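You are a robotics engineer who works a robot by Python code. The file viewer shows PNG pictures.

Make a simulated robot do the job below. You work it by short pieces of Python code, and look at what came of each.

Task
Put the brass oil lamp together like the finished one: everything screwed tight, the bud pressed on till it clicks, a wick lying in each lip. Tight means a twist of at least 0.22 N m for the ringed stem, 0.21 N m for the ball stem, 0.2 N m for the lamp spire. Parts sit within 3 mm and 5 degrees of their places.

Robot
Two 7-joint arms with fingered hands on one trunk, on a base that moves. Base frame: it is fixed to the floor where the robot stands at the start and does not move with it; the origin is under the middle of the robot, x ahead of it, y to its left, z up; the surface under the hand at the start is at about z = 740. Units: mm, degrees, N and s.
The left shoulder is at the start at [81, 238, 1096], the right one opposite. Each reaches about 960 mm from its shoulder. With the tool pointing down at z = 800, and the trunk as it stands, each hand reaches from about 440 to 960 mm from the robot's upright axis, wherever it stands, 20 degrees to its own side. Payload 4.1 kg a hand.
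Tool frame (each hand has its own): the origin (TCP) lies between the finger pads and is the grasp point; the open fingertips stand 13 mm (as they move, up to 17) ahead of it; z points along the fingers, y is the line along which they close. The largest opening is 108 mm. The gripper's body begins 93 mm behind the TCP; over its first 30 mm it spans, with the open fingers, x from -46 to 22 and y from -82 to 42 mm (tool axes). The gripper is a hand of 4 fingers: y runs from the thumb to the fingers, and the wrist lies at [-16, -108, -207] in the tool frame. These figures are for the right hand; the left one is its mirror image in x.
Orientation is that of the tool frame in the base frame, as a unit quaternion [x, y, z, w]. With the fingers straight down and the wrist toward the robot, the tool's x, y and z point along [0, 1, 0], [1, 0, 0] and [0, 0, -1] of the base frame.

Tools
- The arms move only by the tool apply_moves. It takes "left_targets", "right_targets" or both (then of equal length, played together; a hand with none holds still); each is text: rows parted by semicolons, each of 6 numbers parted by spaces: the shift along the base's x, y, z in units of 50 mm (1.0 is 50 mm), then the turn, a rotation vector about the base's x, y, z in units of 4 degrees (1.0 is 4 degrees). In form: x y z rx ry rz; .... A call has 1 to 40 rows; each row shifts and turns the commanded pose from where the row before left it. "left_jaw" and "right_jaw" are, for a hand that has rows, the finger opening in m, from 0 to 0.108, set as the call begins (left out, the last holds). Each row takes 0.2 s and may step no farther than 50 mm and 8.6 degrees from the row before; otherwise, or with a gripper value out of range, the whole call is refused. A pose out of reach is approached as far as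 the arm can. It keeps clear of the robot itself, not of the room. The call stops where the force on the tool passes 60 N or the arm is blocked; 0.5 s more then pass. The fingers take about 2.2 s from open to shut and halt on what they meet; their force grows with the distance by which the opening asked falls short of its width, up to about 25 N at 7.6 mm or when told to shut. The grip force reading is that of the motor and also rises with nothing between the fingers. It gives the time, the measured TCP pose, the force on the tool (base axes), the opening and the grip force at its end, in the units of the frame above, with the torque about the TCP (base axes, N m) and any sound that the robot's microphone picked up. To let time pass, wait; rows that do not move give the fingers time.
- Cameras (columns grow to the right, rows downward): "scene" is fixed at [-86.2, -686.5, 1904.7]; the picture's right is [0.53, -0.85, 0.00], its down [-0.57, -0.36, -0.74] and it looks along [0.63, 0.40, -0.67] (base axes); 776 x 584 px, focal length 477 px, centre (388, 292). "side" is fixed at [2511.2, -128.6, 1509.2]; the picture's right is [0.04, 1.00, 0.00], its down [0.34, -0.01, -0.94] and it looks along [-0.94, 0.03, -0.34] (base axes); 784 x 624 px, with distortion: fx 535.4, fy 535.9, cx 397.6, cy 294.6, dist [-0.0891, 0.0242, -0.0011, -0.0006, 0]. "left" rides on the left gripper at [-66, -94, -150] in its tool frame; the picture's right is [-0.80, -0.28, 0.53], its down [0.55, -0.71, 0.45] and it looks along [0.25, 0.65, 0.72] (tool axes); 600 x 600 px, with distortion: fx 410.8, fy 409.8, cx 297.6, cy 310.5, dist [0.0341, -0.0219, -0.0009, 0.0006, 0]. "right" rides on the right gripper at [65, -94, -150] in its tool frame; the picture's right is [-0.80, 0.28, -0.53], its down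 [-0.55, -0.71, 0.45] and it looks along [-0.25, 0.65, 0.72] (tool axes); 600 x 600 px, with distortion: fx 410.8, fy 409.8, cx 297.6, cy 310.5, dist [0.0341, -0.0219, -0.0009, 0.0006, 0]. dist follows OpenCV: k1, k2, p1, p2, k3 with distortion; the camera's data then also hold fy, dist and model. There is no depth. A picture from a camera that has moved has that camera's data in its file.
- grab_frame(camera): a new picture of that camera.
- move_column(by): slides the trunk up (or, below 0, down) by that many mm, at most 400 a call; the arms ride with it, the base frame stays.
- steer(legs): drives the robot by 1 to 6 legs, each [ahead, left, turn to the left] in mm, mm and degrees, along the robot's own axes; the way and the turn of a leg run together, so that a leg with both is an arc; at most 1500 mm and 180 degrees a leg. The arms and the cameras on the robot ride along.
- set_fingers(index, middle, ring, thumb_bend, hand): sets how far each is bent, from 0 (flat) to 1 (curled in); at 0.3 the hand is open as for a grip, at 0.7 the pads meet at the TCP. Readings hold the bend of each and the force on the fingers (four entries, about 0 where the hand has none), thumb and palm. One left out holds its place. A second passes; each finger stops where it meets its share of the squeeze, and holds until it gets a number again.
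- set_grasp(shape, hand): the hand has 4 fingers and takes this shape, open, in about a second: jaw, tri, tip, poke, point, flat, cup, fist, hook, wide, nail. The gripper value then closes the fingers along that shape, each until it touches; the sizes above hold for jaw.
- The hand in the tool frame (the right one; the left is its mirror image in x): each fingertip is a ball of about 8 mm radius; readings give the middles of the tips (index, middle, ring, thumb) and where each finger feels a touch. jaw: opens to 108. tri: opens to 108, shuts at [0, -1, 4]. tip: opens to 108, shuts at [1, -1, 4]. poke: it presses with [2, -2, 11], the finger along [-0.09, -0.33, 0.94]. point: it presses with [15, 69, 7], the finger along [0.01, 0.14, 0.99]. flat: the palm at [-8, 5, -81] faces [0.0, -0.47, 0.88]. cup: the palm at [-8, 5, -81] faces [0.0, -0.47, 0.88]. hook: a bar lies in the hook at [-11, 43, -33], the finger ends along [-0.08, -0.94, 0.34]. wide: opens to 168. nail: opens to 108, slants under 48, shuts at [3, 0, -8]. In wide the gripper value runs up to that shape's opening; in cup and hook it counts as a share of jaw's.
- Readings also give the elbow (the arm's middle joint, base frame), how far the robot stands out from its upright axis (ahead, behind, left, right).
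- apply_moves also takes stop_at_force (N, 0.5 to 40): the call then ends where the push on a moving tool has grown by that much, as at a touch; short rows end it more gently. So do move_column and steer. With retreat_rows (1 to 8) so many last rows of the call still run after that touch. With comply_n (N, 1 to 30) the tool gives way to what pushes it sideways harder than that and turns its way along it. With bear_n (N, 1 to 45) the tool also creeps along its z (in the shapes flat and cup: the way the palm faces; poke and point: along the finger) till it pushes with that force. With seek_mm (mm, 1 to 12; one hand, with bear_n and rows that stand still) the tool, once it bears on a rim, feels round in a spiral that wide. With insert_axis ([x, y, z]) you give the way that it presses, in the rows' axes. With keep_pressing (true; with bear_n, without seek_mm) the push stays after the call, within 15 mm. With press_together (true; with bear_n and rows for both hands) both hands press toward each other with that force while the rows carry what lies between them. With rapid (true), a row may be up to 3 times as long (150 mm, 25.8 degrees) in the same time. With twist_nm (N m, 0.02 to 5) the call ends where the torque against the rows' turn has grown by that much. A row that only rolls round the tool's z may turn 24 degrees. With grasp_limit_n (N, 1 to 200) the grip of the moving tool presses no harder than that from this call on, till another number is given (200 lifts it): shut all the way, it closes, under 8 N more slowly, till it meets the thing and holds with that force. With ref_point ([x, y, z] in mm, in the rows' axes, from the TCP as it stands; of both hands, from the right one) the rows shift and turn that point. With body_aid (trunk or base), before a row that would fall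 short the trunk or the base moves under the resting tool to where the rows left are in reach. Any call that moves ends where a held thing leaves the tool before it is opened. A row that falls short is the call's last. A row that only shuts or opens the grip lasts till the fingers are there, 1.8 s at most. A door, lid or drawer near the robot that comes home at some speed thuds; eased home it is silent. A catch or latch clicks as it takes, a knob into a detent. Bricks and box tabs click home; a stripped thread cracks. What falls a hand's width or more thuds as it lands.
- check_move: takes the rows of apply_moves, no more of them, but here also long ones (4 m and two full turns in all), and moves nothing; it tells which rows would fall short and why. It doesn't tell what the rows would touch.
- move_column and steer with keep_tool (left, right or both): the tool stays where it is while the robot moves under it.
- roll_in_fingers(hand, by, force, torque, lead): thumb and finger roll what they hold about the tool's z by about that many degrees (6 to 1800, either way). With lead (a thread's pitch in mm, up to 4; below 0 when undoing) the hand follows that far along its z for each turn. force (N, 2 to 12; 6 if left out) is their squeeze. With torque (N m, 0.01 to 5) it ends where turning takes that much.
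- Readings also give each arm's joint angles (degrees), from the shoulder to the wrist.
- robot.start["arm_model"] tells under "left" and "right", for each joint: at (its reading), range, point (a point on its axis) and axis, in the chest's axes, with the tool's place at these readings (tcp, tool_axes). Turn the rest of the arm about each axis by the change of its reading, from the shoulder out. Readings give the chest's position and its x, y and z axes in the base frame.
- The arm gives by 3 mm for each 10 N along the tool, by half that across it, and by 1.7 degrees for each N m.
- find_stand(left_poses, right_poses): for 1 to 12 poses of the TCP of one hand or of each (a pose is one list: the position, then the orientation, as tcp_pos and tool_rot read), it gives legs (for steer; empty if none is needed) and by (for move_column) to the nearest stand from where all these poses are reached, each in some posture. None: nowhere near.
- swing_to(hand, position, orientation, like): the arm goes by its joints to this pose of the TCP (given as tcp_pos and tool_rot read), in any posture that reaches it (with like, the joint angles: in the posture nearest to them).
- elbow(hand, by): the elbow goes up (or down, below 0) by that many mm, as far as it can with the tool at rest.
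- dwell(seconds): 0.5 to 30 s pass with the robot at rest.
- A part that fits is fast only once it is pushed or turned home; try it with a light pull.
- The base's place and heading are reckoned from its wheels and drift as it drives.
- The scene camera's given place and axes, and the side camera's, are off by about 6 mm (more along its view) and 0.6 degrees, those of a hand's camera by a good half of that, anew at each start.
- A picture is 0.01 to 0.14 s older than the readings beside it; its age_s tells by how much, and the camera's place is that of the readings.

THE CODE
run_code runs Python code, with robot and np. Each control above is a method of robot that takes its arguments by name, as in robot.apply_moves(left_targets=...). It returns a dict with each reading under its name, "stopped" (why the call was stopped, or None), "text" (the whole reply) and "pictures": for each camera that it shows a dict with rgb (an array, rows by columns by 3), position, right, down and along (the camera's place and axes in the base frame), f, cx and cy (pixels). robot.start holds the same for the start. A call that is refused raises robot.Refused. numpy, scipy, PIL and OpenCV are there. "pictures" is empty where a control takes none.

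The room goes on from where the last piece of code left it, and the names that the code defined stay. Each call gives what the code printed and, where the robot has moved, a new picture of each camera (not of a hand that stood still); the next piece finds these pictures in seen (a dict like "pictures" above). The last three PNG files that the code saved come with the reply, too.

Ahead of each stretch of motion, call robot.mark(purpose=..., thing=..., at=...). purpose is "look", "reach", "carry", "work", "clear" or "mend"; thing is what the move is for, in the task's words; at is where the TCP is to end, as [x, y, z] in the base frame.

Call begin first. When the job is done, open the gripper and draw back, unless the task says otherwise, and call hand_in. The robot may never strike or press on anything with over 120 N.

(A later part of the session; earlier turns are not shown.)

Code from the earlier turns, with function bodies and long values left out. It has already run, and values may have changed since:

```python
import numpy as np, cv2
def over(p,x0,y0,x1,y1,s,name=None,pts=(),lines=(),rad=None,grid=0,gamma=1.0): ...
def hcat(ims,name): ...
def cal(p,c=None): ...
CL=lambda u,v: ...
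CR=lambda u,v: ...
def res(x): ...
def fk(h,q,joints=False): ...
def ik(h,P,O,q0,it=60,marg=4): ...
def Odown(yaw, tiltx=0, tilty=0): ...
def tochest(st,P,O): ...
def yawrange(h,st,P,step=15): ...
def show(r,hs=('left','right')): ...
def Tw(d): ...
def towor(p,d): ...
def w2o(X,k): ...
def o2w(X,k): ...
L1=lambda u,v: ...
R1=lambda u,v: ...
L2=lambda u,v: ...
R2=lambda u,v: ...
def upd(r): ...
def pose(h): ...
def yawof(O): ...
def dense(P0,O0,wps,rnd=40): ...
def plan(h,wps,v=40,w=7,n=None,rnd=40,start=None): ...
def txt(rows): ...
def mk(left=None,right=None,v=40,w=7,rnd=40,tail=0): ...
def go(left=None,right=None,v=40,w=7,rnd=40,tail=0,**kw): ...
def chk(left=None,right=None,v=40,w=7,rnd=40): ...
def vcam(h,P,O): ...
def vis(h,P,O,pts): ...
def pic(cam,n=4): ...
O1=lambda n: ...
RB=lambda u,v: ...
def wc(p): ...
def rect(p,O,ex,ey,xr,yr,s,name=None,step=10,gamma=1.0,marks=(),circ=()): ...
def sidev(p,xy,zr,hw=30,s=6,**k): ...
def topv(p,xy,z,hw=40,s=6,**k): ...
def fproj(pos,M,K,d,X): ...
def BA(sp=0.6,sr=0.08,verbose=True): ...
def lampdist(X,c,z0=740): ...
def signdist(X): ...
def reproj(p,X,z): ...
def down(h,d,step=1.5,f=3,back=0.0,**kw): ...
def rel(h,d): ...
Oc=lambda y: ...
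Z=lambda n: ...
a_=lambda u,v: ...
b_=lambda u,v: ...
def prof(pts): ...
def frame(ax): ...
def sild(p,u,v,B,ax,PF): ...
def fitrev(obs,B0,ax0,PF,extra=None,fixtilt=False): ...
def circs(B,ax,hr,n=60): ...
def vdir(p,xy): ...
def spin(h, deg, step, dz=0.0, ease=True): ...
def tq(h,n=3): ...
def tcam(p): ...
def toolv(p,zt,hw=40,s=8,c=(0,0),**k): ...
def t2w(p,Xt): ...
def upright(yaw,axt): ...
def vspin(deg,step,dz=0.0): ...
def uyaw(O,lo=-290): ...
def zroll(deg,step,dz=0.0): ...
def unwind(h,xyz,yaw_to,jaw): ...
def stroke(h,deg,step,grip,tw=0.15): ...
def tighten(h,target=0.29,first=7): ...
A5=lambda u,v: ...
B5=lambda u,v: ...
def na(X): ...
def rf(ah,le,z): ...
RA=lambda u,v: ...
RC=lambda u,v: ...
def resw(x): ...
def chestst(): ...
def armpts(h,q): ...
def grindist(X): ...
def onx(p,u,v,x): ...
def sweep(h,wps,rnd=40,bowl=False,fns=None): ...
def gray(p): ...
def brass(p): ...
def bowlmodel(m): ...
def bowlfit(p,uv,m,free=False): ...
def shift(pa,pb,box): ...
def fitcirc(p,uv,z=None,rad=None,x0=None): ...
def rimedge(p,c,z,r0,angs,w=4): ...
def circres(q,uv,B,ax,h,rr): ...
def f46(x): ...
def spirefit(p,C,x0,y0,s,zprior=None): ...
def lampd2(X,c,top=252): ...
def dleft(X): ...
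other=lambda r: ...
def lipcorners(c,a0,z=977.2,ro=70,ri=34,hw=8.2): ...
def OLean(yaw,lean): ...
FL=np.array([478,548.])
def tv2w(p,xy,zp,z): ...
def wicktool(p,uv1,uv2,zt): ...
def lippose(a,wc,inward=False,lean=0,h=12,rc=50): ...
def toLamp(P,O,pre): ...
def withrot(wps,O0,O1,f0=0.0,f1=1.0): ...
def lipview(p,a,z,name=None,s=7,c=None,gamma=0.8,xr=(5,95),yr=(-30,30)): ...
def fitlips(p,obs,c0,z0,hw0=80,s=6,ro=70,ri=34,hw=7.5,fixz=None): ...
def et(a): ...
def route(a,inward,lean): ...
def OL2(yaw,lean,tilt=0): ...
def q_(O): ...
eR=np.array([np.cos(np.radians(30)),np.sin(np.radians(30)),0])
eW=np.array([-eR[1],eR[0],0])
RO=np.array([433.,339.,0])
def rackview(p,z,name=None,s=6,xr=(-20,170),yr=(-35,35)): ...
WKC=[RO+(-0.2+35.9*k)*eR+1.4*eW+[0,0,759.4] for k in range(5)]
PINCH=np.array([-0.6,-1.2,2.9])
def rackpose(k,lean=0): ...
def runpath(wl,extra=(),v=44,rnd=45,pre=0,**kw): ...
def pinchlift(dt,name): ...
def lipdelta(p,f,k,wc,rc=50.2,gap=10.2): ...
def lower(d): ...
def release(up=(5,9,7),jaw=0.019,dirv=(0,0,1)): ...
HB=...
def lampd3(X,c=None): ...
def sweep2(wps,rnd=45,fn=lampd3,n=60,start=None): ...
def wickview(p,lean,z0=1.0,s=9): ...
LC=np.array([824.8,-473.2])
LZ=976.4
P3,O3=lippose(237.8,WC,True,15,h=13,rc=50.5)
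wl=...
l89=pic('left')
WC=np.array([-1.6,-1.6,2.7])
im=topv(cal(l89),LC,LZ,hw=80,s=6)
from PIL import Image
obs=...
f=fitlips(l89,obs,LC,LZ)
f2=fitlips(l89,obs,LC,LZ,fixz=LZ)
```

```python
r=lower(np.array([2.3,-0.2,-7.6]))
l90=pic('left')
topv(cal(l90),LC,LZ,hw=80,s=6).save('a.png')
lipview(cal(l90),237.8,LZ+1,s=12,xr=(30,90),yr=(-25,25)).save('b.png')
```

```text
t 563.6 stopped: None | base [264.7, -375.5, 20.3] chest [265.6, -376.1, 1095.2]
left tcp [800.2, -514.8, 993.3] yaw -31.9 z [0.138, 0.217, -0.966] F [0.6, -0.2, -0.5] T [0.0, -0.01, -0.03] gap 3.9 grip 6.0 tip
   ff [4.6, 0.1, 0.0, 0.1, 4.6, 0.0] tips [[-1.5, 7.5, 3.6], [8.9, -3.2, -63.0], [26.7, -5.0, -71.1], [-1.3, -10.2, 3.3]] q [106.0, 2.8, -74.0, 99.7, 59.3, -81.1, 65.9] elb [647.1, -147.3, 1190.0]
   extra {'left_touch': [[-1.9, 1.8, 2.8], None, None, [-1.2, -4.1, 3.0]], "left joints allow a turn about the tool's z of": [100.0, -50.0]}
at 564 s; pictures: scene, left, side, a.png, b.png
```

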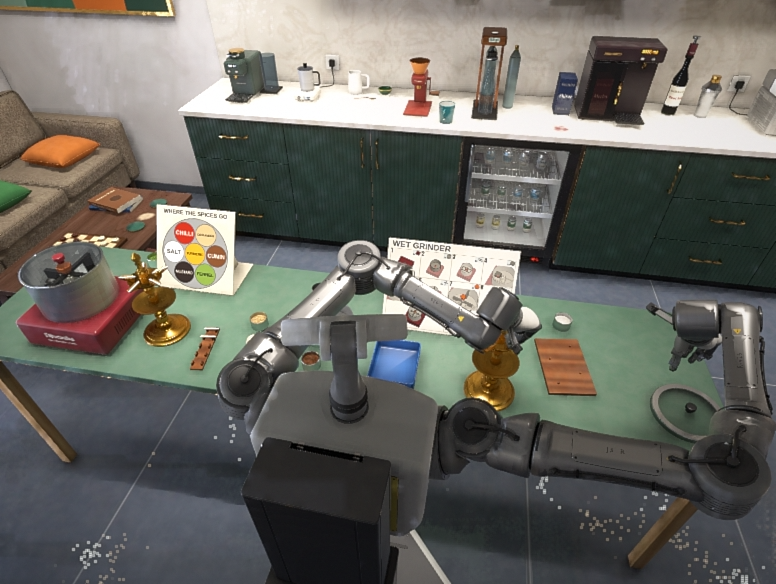

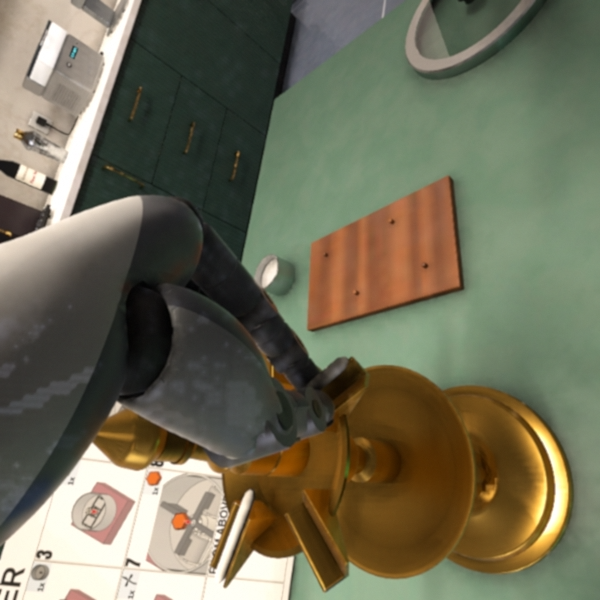

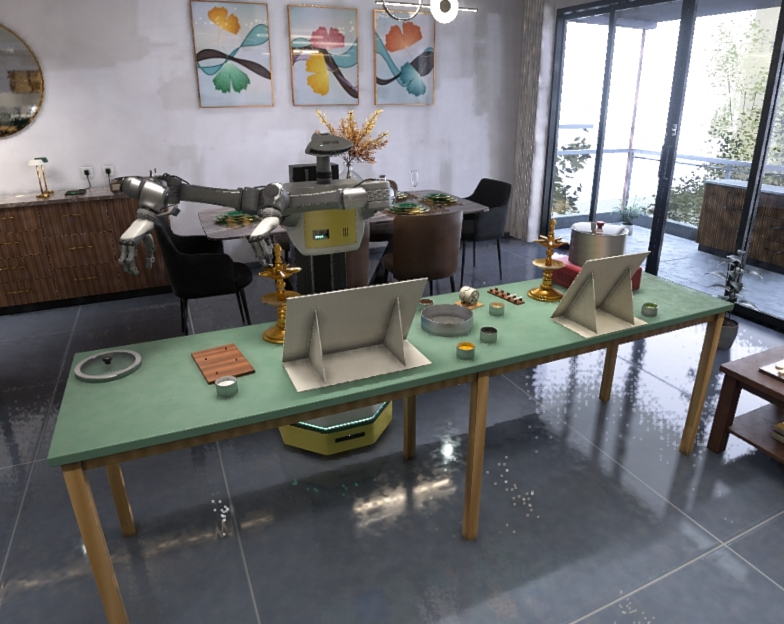

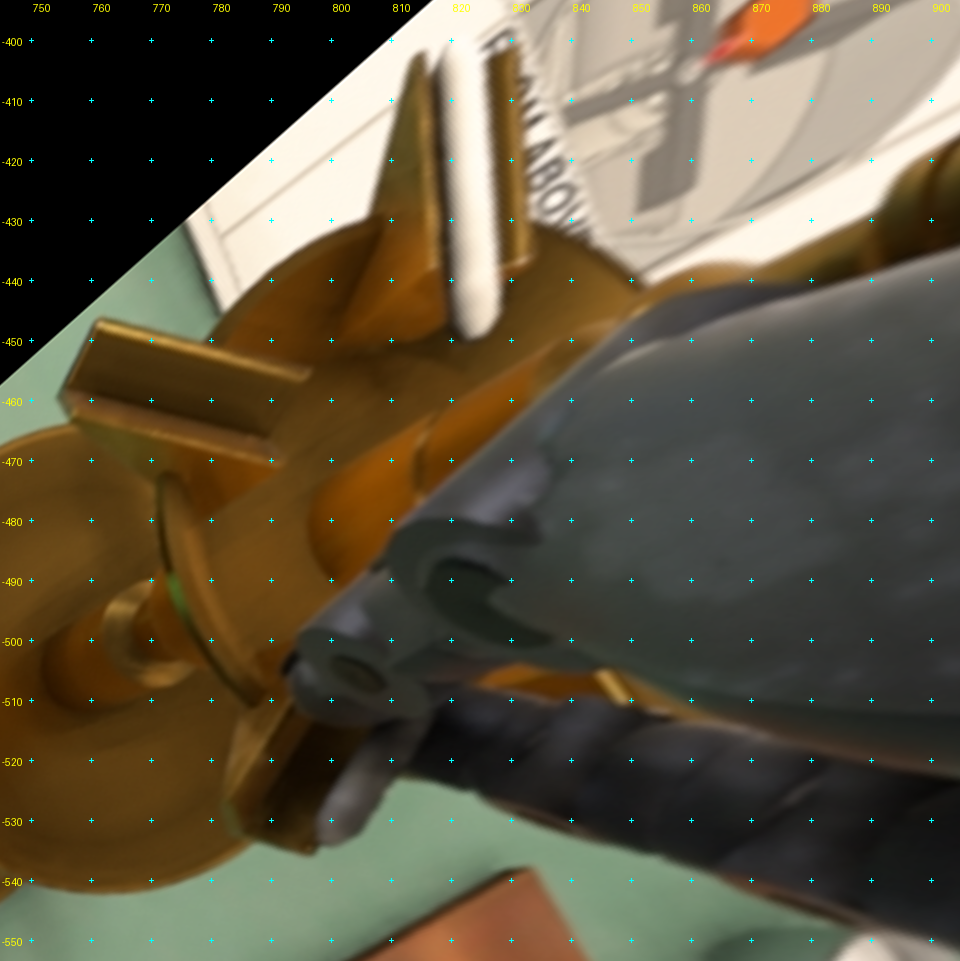

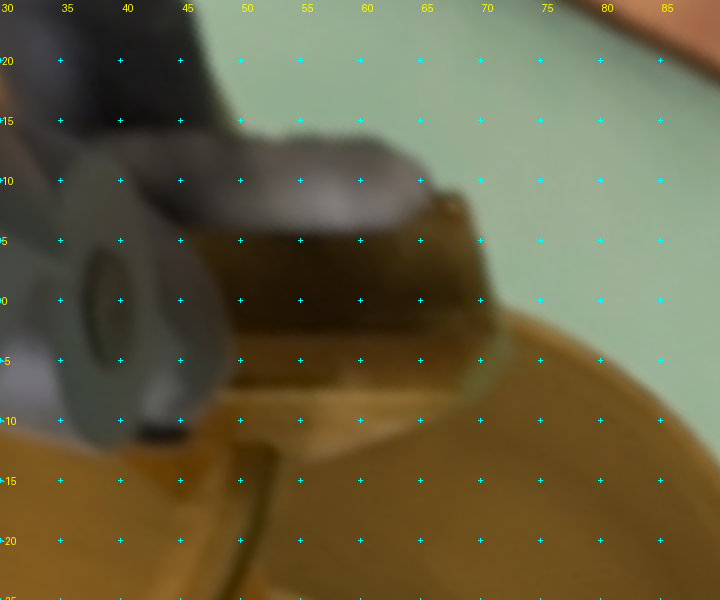

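```python
obs=[(1,'o',-1,(98,320)),(1,'o',1,(72,412)),(1,'i',-1,(311,372)),(1,'i',1,(284,464)),
(0,'i',1,(436,268)),(0,'i',-1,(532,260)),(0,'o',1,(421,52)),(0,'o',-1,(517,46)),
(2,'o',-1,(225,802)),(2,'o',1,(313,855))]
f=fitlips(l90,obs,LC,LZ)
d=lipdelta(l90,f,2,WC,rc=50.5,gap=11.2)
wickview(l90,15,z0=2.7).save('a.png')
```

```text
[ 826.1 -472.4  977.6   93.5   34.1    8. ] rms 0.48
wick [ 800.  -514.2  989.5] tip z 988.7 delta [-1.1 -0.8  0.1] radial 1.2 lateral -0.5 tool x dir 58.1
at 564 s; pictures: a.png
```

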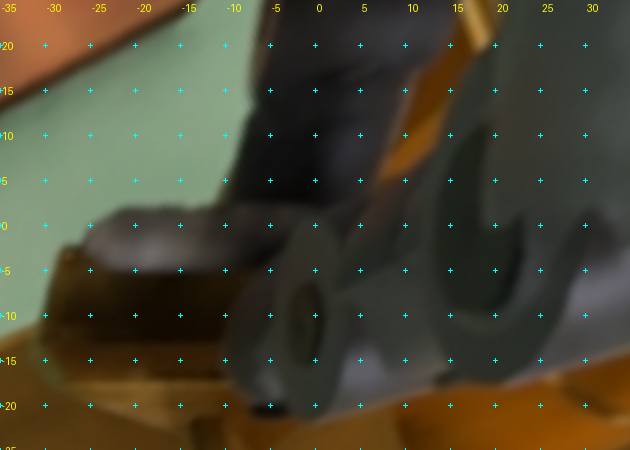

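```python
robot.mark(purpose='carry',thing='wick',at=[float(x) for x in pose('left')[0]+[-1.2,-1.1,0]])
r=upd(robot.apply_moves(left_targets=txt([[-1.2/50,-1.1/50,0,0,0,0]]))); show(r,['left'])
l91=pic('left')
r=release()
l92=pic('left')
hcat([topv(cal(l91),LC,LZ,hw=80,s=5),topv(cal(l92),LC,LZ,hw=80,s=5)]).save('a.png') if False else None
topv(cal(l91),LC,LZ,hw=80,s=6).save('a.png')
topv(cal(l92),LC,LZ,hw=80,s=6).save('b.png')
```

```text
t 564.3 stopped: None | base [264.7, -375.5, 20.3] chest [265.6, -376.2, 1095.2]
left tcp [800.4, -517.4, 993.2] yaw -31.9 z [0.139, 0.218, -0.966] F [1.0, -0.8, -0.4] T [-0.02, -0.02, -0.01] gap 4.0 grip 5.6 tip
   ff [4.6, 0.0, 0.0, 0.0, 4.6, 0.1] tips [[-1.5, 7.5, 3.6], [8.9, -3.2, -63.0], [26.7, -5.0, -71.1], [-1.5, -11.2, 3.5]] q [106.2, 2.6, -73.9, 99.7, 59.4, -81.3, 66.0] elb [647.1, -143.6, 1188.5]
   extra {'left_touch': [[-1.7, 2.4, 3.1], None, None, [-1.2, -3.4, 3.0]], "left joints allow a turn about the tool's z of": [100.0, -50.0]}
t 567.2 stopped: None | base [264.7, -375.5, 20.3] chest [265.6, -376.1, 1095.2]
left tcp [798.8, -516.7, 1014.1] yaw -31.9 z [0.138, 0.217, -0.966] F [-0.5, -0.5, 0.5] T [-0.01, 0.02, -0.01] gap 19.0 grip 0.1 tip
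   ff [0.0, 0.0, 0.0, 0.1, 0.0, 0.0] tips [[0.7, 16.7, 4.6], [9.0, -4.1, -50.5], [27.0, -6.8, -60.6], [-0.4, -17.6, 2.3]] q [107.5, 3.2, -71.8, 99.3, 61.3, -82.2, 64.8] elb [641.2, -146.2, 1201.6]
   extra {"left joints allow a turn about the tool's z of": [100.0, -50.0]}
[]
at 567 s; pictures: scene, left, side, a.png, b.png
```

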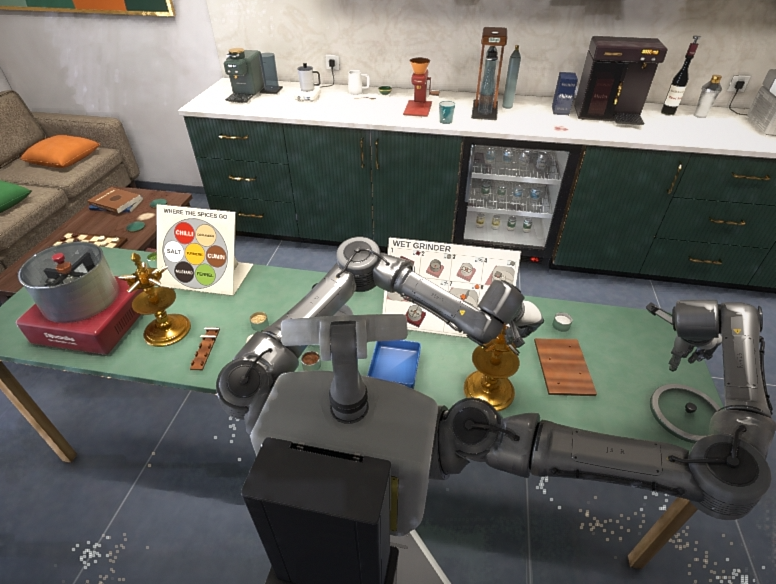

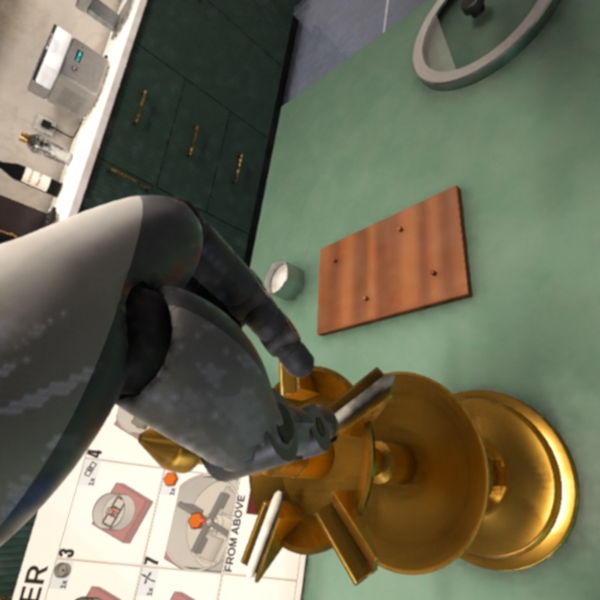

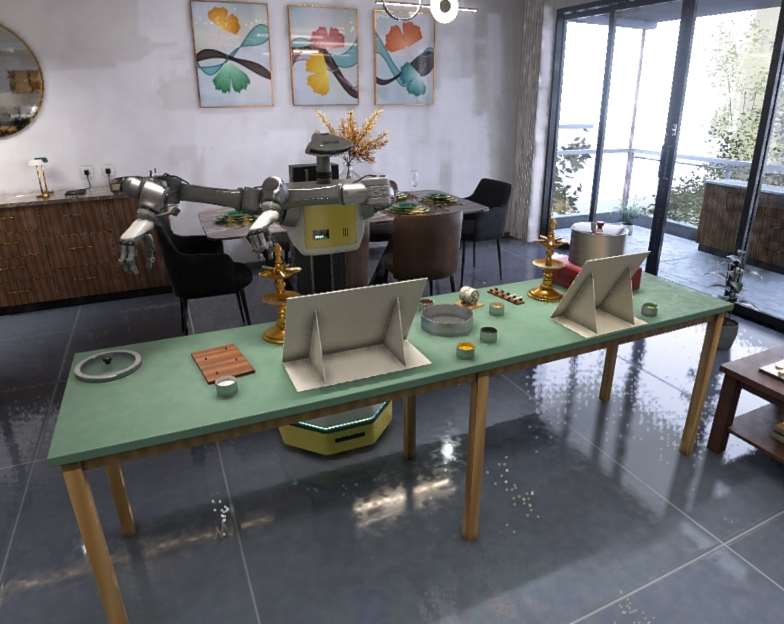

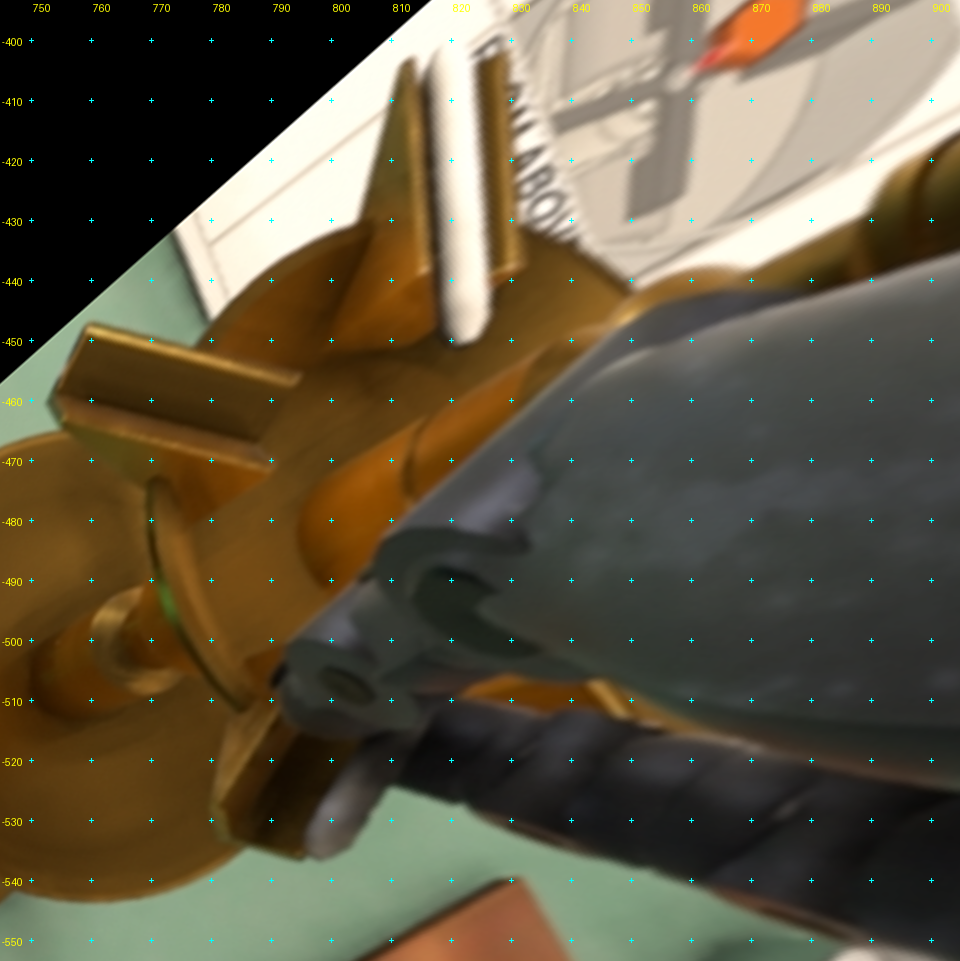

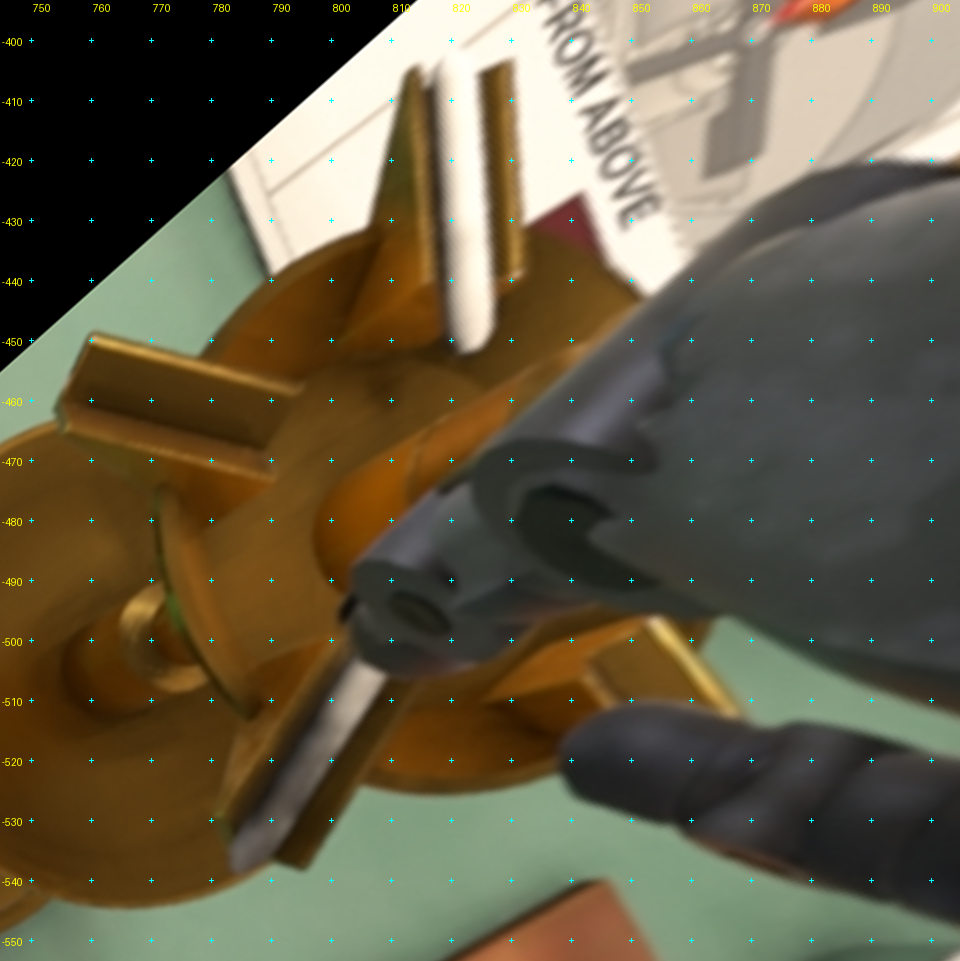

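```python
obs=[(1,'o',-1,(92,334)),(1,'o',1,(66,425)),(1,'i',-1,(304,386)),(1,'i',1,(278,478)),
(0,'i',1,(428,280)),(0,'i',-1,(524,273)),(0,'o',1,(416,66)),(0,'o',-1,(512,60)),
(2,'o',-1,(220,816)),(2,'o',1,(304,868))]
f=fitlips(l92,obs,LC,LZ)
lipview(cal(l92),f[3]+144,f[2]-0.9,c=f[:2],s=14,xr=(30,90),yr=(-18,18)).save('a.png')
lipview(cal(l92),f[3],f[2]-0.9,c=f[:2],s=14,xr=(15,85),yr=(-18,18)).save('b.png')
print(WKC,eR,eW,PINCH)
```

```text
[ 825.1 -474.6  977.7   93.5   34.3    7.9] rms 0.39
[array([432.1, 340.1, 759.4]), array([463.2, 358.1, 759.4]), array([494.3, 376. , 759.4]), array([525.4, 394. , 759.4]), array([556.5, 411.9, 759.4])] [0.9 0.5 0. ] [-0.5  0.9  0. ] [-0.6 -1.2  2.9]
at 567 s; pictures: a.png, b.png
```

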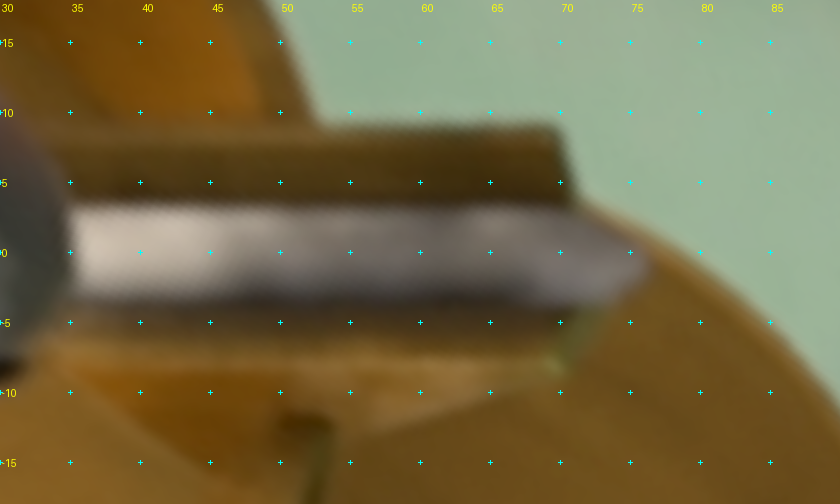

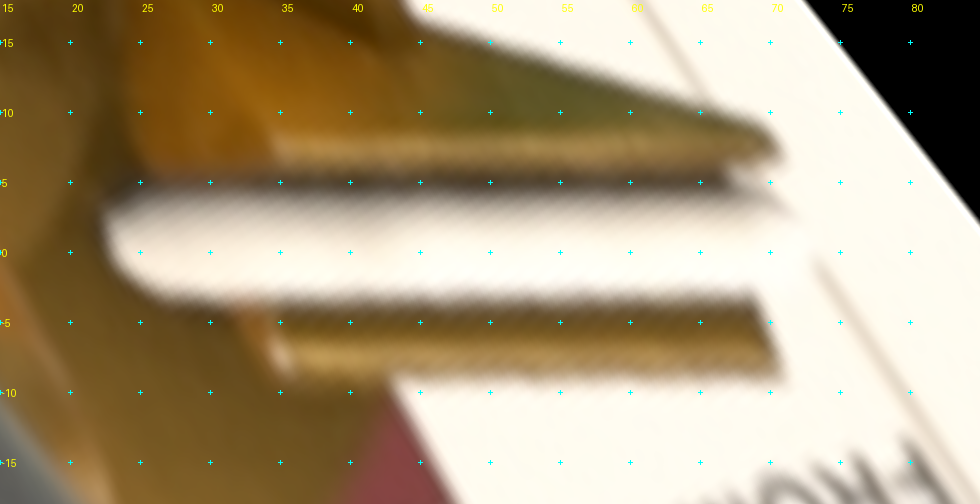

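```python
Pg,Og=rackpose(3,15); Pg=Pg+[0,0,2.5]-3.3*eR
wl=[((772,-527,1046),OLean(-32,15)),((752,-400,1060),OLean(-25,15)),((765,-30,1040),OLean(0,15)),((690,215,985),OLean(20,15)),((575,360,890),Og),(Pg+[10,-6,80],Og),(Pg+[0,0,16],Og)]
sweep2(wl)
rows=plan('left',wl,v=44,rnd=45); print(len(rows)); print(robot.check_move(left_targets=txt(rows))['text'][:300]); print(Pg)
```

```text
[799, -517, 1014] tips 21 hand 19 (29, 22, -44)
[787, -521, 1028] tips 35 hand 31 (29, 22, -44)
[778, -516, 1038] tips 40 hand 35 (29, 22, -44)
[772, -506, 1045] tips 36 hand 34 (29, 22, -44)
[767, -492, 1049] tips 33 hand 30 (-2, 24, -12)
[764, -474, 1052] tips 32 hand 23 (-2, 24, -12)
[761, -455, 1054] tips 36 hand 24 (-2, 24, -12)
[758, -435, 1056] tips 46 hand 30 (-5, 38, -34)
[755, -416, 1057] tips 59 hand 38 (-5, 38, -34)
28
every row is in reach
left fingertips at the last pose, as now bent (base frame): [[538.0, 402.0, 777.0], [523.0, 387.0, 832.0], [513.0, 399.0, 845.0], [508.0, 385.0, 778.0]]
[523.7 392.8 764.9]
at 567 s; pictures: scene, side
```

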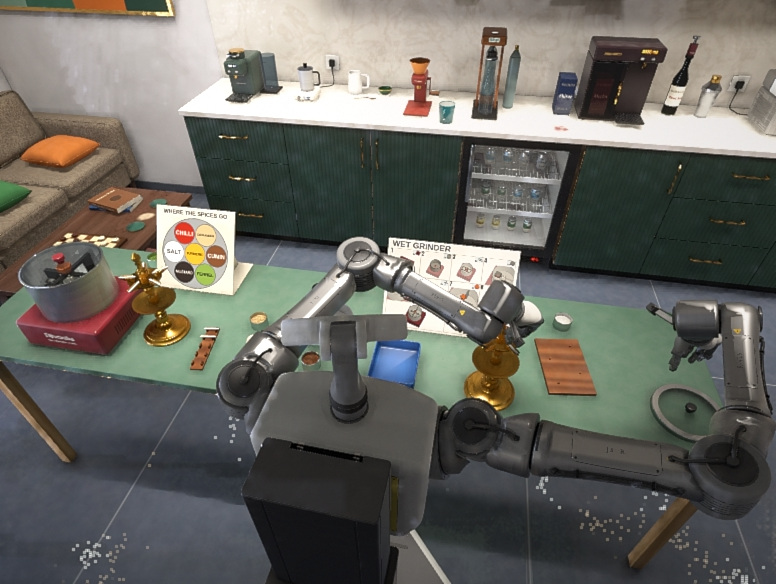

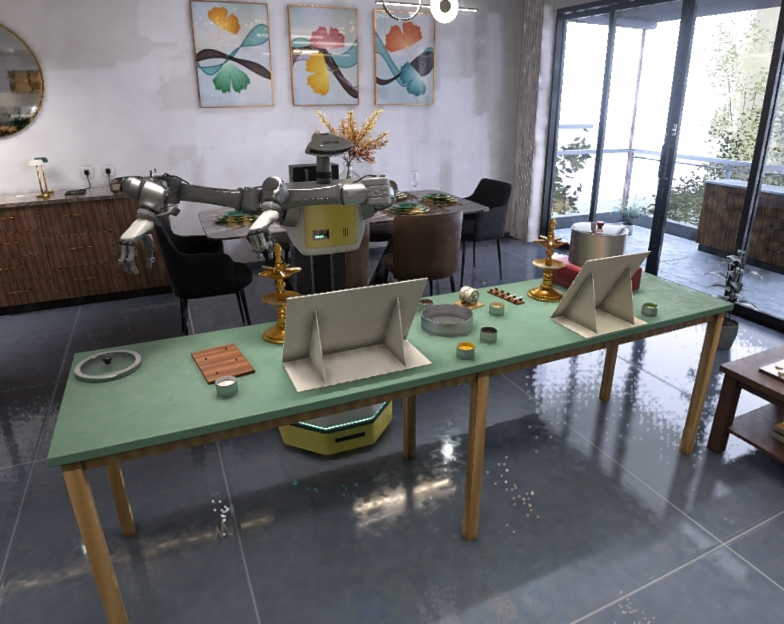

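```python
print(HB)
for k in (2,3,4):
    P_,O_=rackpose(k,15)
    print(k,[round(float(np.hypot(*((P_+O_@np.array(c))[:2]-np.array(FL[:2]))))-rr) for c,rr in HB])
```

```text
[((-1, 9, 4), 9), ((-1, -11, 3), 9), ((-2, 24, -12), 11), ((-5, 38, -34), 12), ((10, 22, -42), 11), ((29, 22, -44), 11), ((9, -3, -60), 9), ((27, -5, -66), 9), ((-8, 42, -58), 13), ((34, 36, -62), 13), ((-10, 35, -80), 15), ((34, 35, -80), 15), ((-7, 0, -100), 15), ((31, 0, -100), 15), ((-5, -35, -125), 17), ((29, -35, -125), 17), ((12, -70, -165), 35), ((16, -108, -207), 58), ((-66, -94, -150), 25), ((0, -25, -16), 12), ((0, -42, -42), 15), ((0, -45, -85), 22)]
2 [160, 168, 158, 162, 155, 138, 171, 157, 169, 132, 176, 134, 188, 154, 204, 176, 200, 207, 283, 176, 187, 191]
3 [150, 155, 152, 159, 148, 130, 159, 145, 167, 127, 173, 130, 178, 142, 190, 159, 181, 184, 265, 160, 170, 174]
4 [149, 149, 153, 163, 149, 132, 155, 139, 172, 132, 176, 135, 175, 138, 180, 148, 166, 165, 251, 151, 158, 163]
at 567 s; pictures: none, as the robot has not moved
```

```python
robot.mark(purpose='reach',thing='wick',at=[float(x) for x in Pg])
r=runpath(wl,extra=[[0,0,-7],[0,0,-5.5],[0,0,-3.5]],left_jaw=0.019)
l93=pic('left')
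x=t2w(l93,PINCH); print('pinch',np.round(x,1),'eR %.1f eW %.1f'%((x-np.array([RO[0],RO[1],0]))@eR,(x-np.array([RO[0],RO[1],0]))@eW))
rackview(l93,759.4,s=9,xr=(60,160)).save('a.png')
wickview(l93,15,z0=2.9).save('b.png')
```

```text
t 574.2 stopped: None | base [264.7, -375.5, 20.3] chest [265.9, -372.3, 1095.8]
left tcp [524.3, 392.1, 763.4] yaw 29.6 z [-0.125, 0.222, -0.967] F [0.2, -1.0, 0.0] T [-0.03, 0.01, -0.03] gap 19.0 grip 0.0 tip
   ff [0.1, 0.0, 0.1, 0.0, 0.0, 0.1] tips [[0.7, 16.7, 4.6], [9.0, -4.1, -50.5], [27.0, -6.8, -60.6], [-0.4, -17.6, 2.3]] q [37.8, 101.0, -80.3, 111.0, 24.6, -33.2, 75.8] elb [172.9, 251.9, 1160.9]
   extra {"left joints allow a turn about the tool's z of": [20.0, -130.0]}
pinch [523.1 391.2 760.2] eR 104.1 eW 0.1
at 574 s; pictures: scene, left, side, a.png, b.png
```

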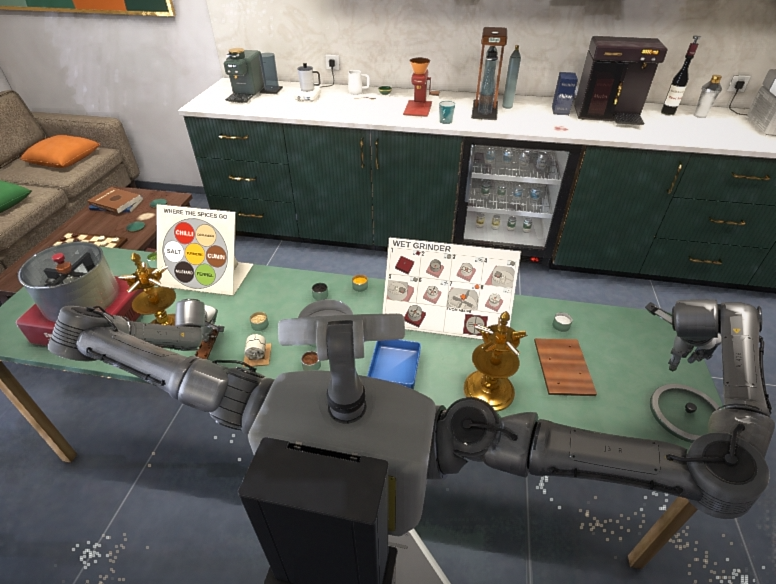

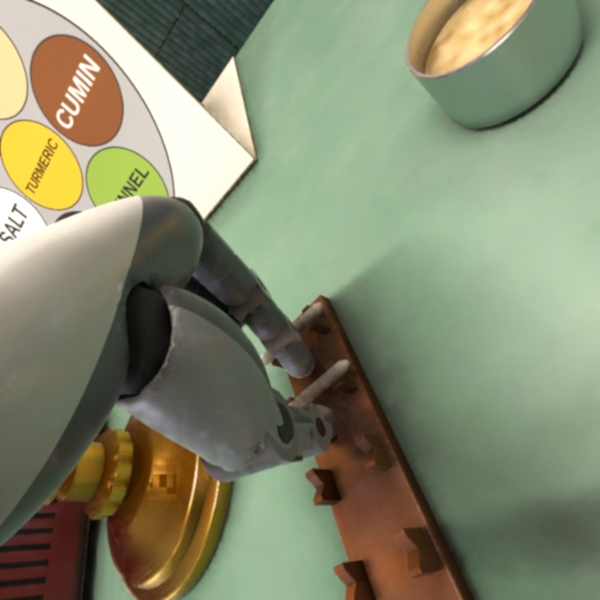

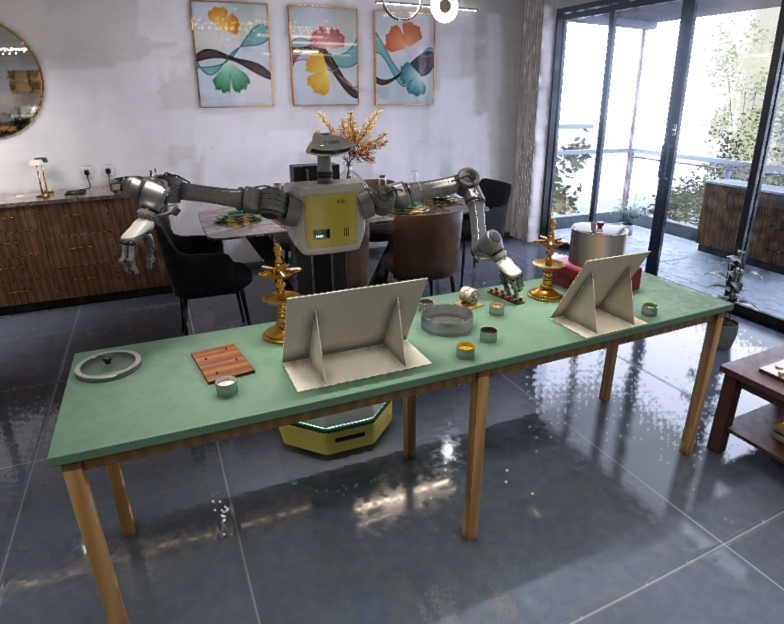

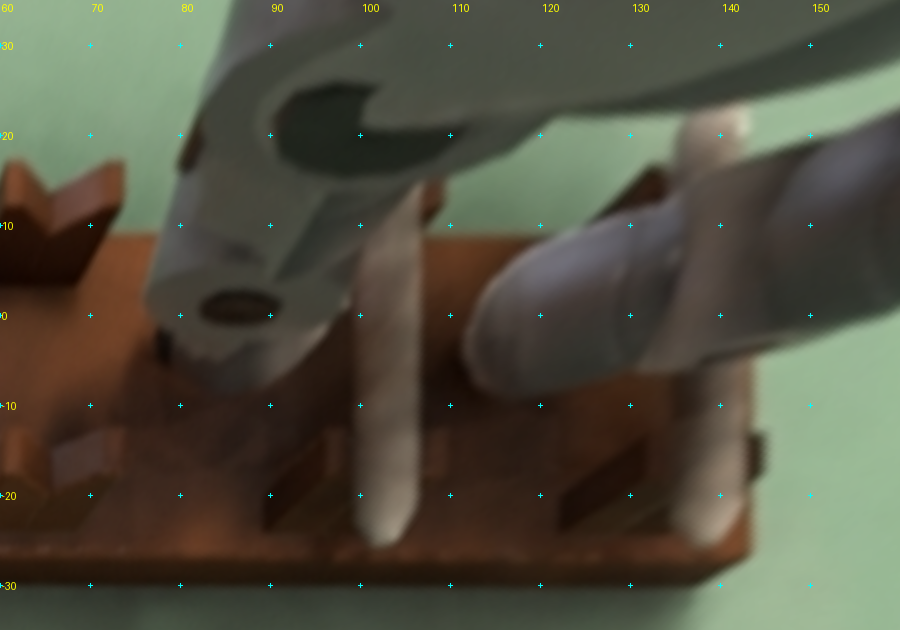

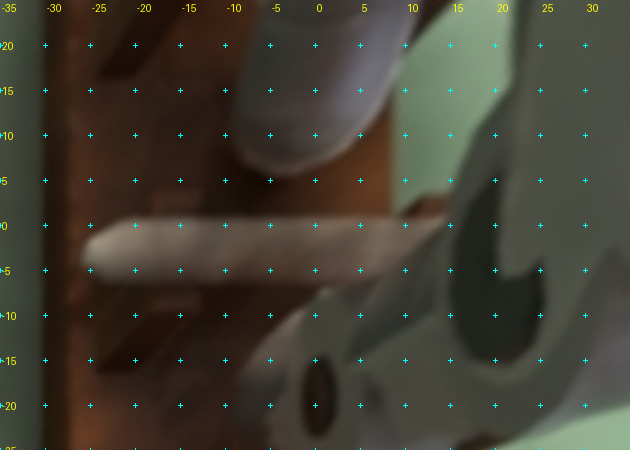

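```python
P,O=pose('left'); dw=-1.0*eR-0.4*eW+np.array([0,0,-0.5])
l94,l95=pinchlift(O.T@dw,'w4')
wickview(l95,15,z0=2.9).save('a.png')
rackview(l95,759.4,s=9,xr=(60,160)).save('b.png')
```

```text
t 576.2 stopped: None | base [264.7, -375.5, 20.3] chest [265.8, -372.4, 1095.8]
left tcp [522.4, 392.0, 763.2] yaw 29.6 z [-0.125, 0.222, -0.967] F [-0.9, 0.3, 0.4] T [0.02, 0.01, 0.01] gap 1.5 grip 6.5 tip
   ff [5.4, 0.0, 0.0, 0.0, 5.6, 0.0] tips [[-1.9, 7.1, 4.5], [9.6, -3.8, -56.5], [27.7, -6.9, -65.0], [-1.4, -10.5, 2.9]] q [37.7, 101.2, -80.2, 111.2, 24.4, -33.2, 76.0] elb [171.6, 247.7, 1161.4]
   extra {'left_mean force': [0.0, 0.13, 0.08], 'left_touch': [[-2.1, 2.2, 4.8], None, None, [-0.6, -4.7, 3.0]], 'right_mean force': [0.07, 0.11, 0.07], "left joints allow a turn about the tool's z of": [20.0, -130.0]}
t 577.5 stopped: None | base [264.7, -375.5, 20.3] chest [265.8, -372.4, 1095.8]
left tcp [522.2, 391.5, 786.2] yaw 29.6 z [-0.125, 0.222, -0.967] F [-0.6, 1.0, -0.2] T [-0.02, -0.02, 0.03] gap 1.5 grip 6.2 tip
   ff [5.9, 0.0, 0.1, 0.1, 5.8, 0.1] tips [[-1.9, 7.1, 4.5], [9.0, -2.5, -63.7], [28.1, -4.8, -71.0], [-0.9, -9.9, 2.8]] q [39.3, 103.3, -79.6, 113.2, 28.3, -33.9, 72.9] elb [165.7, 241.2, 1173.4]
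   extra {'left_touch': [[-2.9, 2.0, 4.2], None, None, [-1.4, -4.3, 3.2]], "left joints allow a turn about the tool's z of": [20.0, -130.0]}
at 578 s; pictures: scene, left, side, a.png, b.png
```

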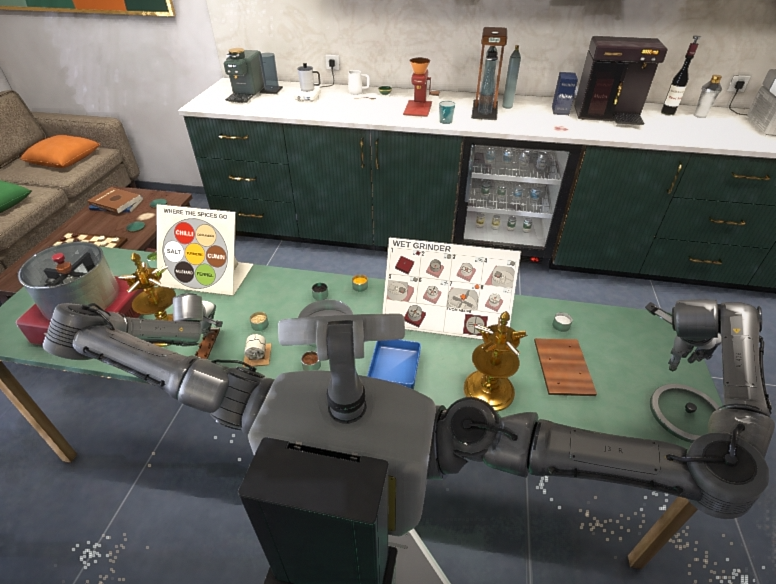

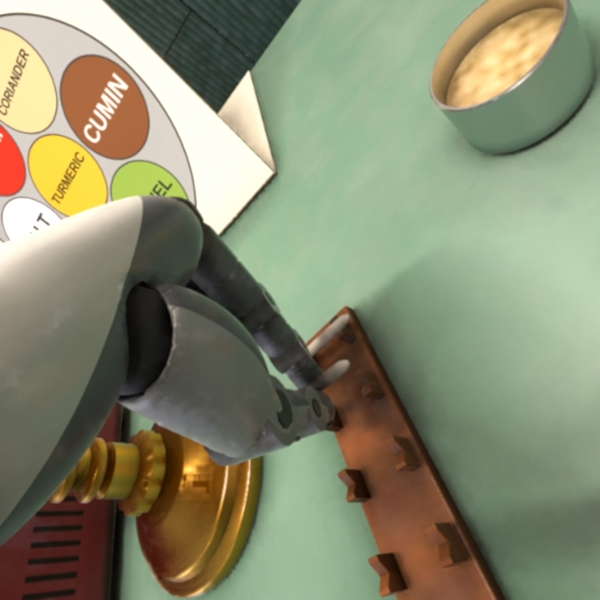

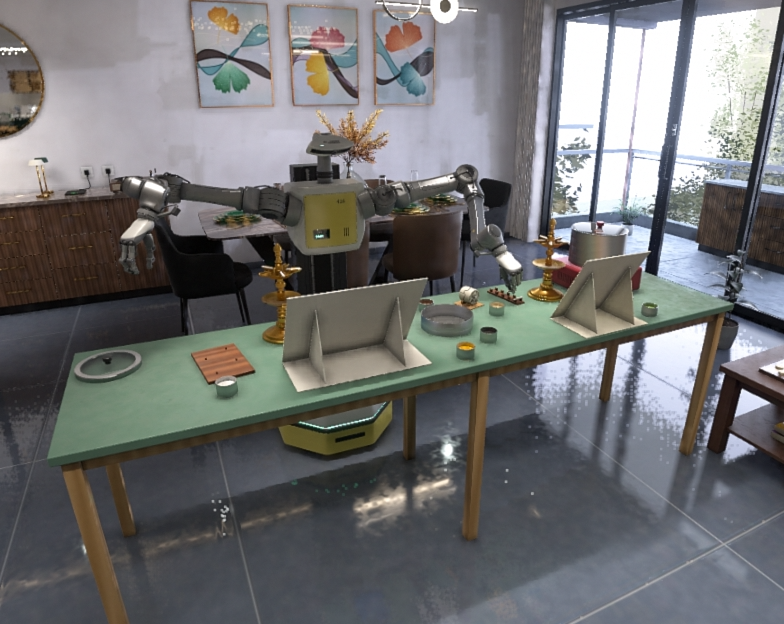

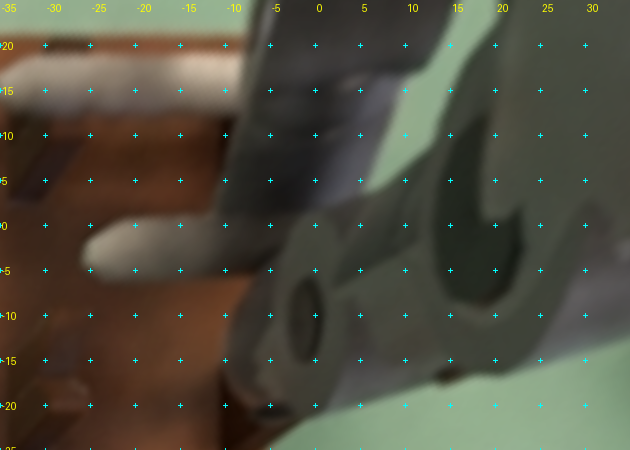

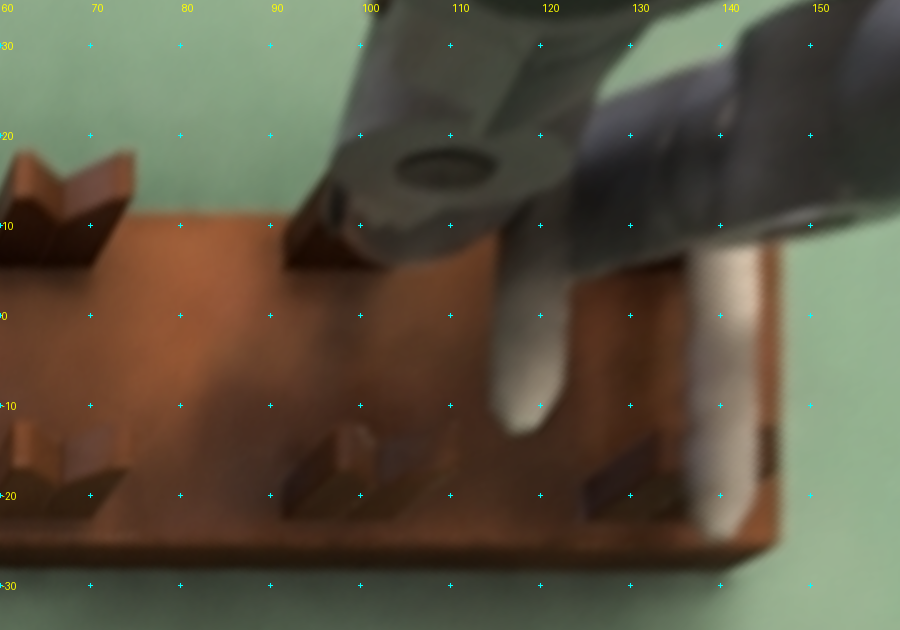

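```python
WC=np.array([-1.5,-1.8,3.5])
LC=np.array([825.3,-473.0]); LZ=977.2
Ph,Oh=lippose(165.6,WC,True,15,h=13,rc=50.5); print(Ph)
wl=[((535,378,870),OLean(28,15)),((675,205,975),OLean(0,15)),((750,-80,1030),OLean(-50,15)),((748,-380,1045),OLean(-95,15)),(Ph+[-14,6,42],Oh),(Ph,Oh)]
sweep2(wl)
rows=plan('left',wl,v=44,rnd=45); print(len(rows)); print(robot.check_move(left_targets=txt(rows))['text'][:600])
```

```text
[ 776.5 -462.3 1002.6]
[762, -441, 1038] tips 45 hand 41 (29, 22, -44)
[766, -453, 1032] tips 39 hand 35 (29, 22, -44)
[771, -460, 1020] tips 27 hand 26 (29, 22, -44)
[776, -462, 1003] tips 10 hand 17 (29, 22, -44)
26
every row is in reach
left fingertips at the last pose, as now bent (base frame): [[775.0, -468.0, 997.0], [770.0, -457.0, 1066.0], [786.0, -459.0, 1078.0], [779.0, -452.0, 999.0]]
at 578 s; pictures: scene, side
```

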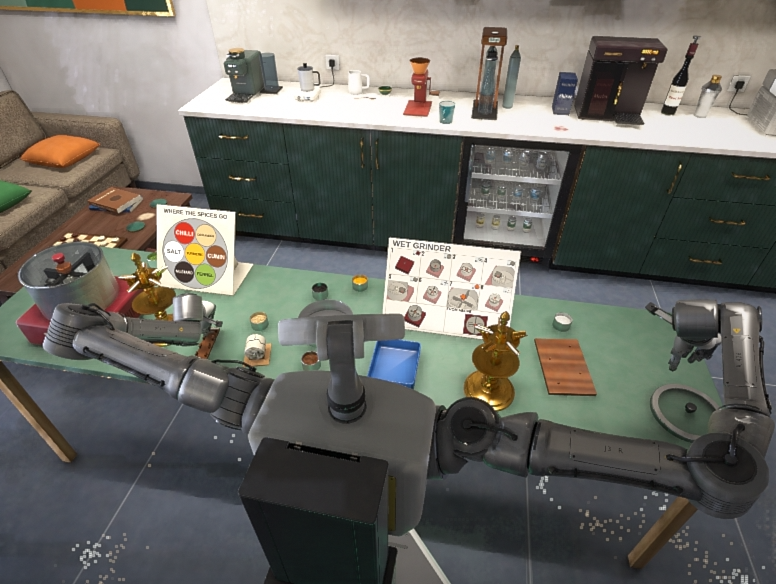

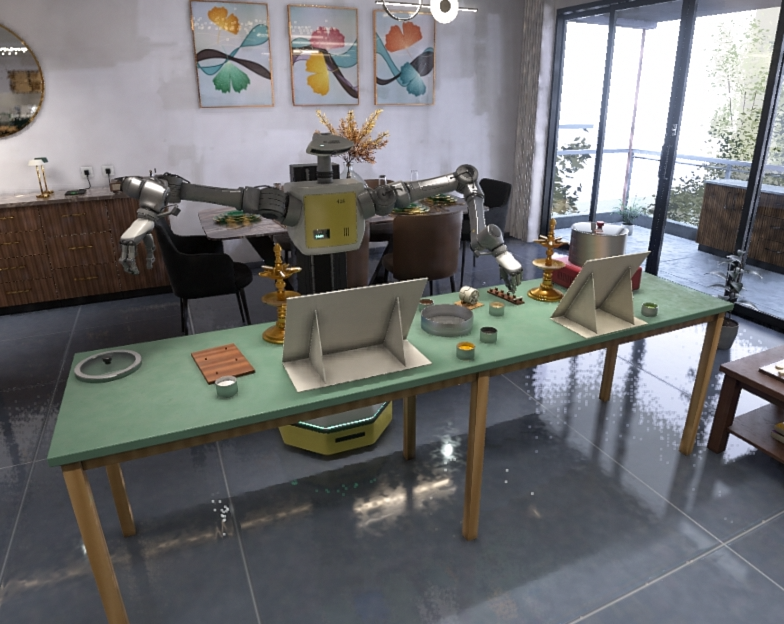

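```python
robot.mark(purpose='carry',thing='wick',at=[float(x) for x in Ph])
r=runpath(wl)
l96=pic('left')
topv(cal(l96),LC,LZ,hw=80,s=6).save('a.png')
wickview(l96,15,z0=3.5).save('b.png')
```

```text
t 583.9 stopped: None | base [264.7, -375.6, 20.3] chest [266.5, -375.3, 1091.5]
left tcp [776.7, -462.3, 1003.6] yaw -104.2 z [0.254, -0.064, -0.965] F [0.6, -1.1, -0.4] T [-0.01, -0.03, -0.01] gap 1.8 grip 6.4 tip
   ff [5.5, 0.0, 0.0, 0.0, 5.5, 0.0] tips [[-1.9, 7.1, 4.5], [9.0, -2.5, -63.7], [28.1, -4.8, -71.0], [-0.9, -9.9, 2.8]] q [96.4, 17.9, -63.6, 103.1, 98.2, -57.7, -24.3] elb [633.2, -28.1, 1161.6]
   extra {'left_touch': [[-2.7, 2.3, 4.1], None, None, [-1.2, -4.2, 2.6]], "left joints allow a turn about the tool's z of": [120.0, -170.0]}
at 584 s; pictures: scene, left, side, a.png, b.png
```

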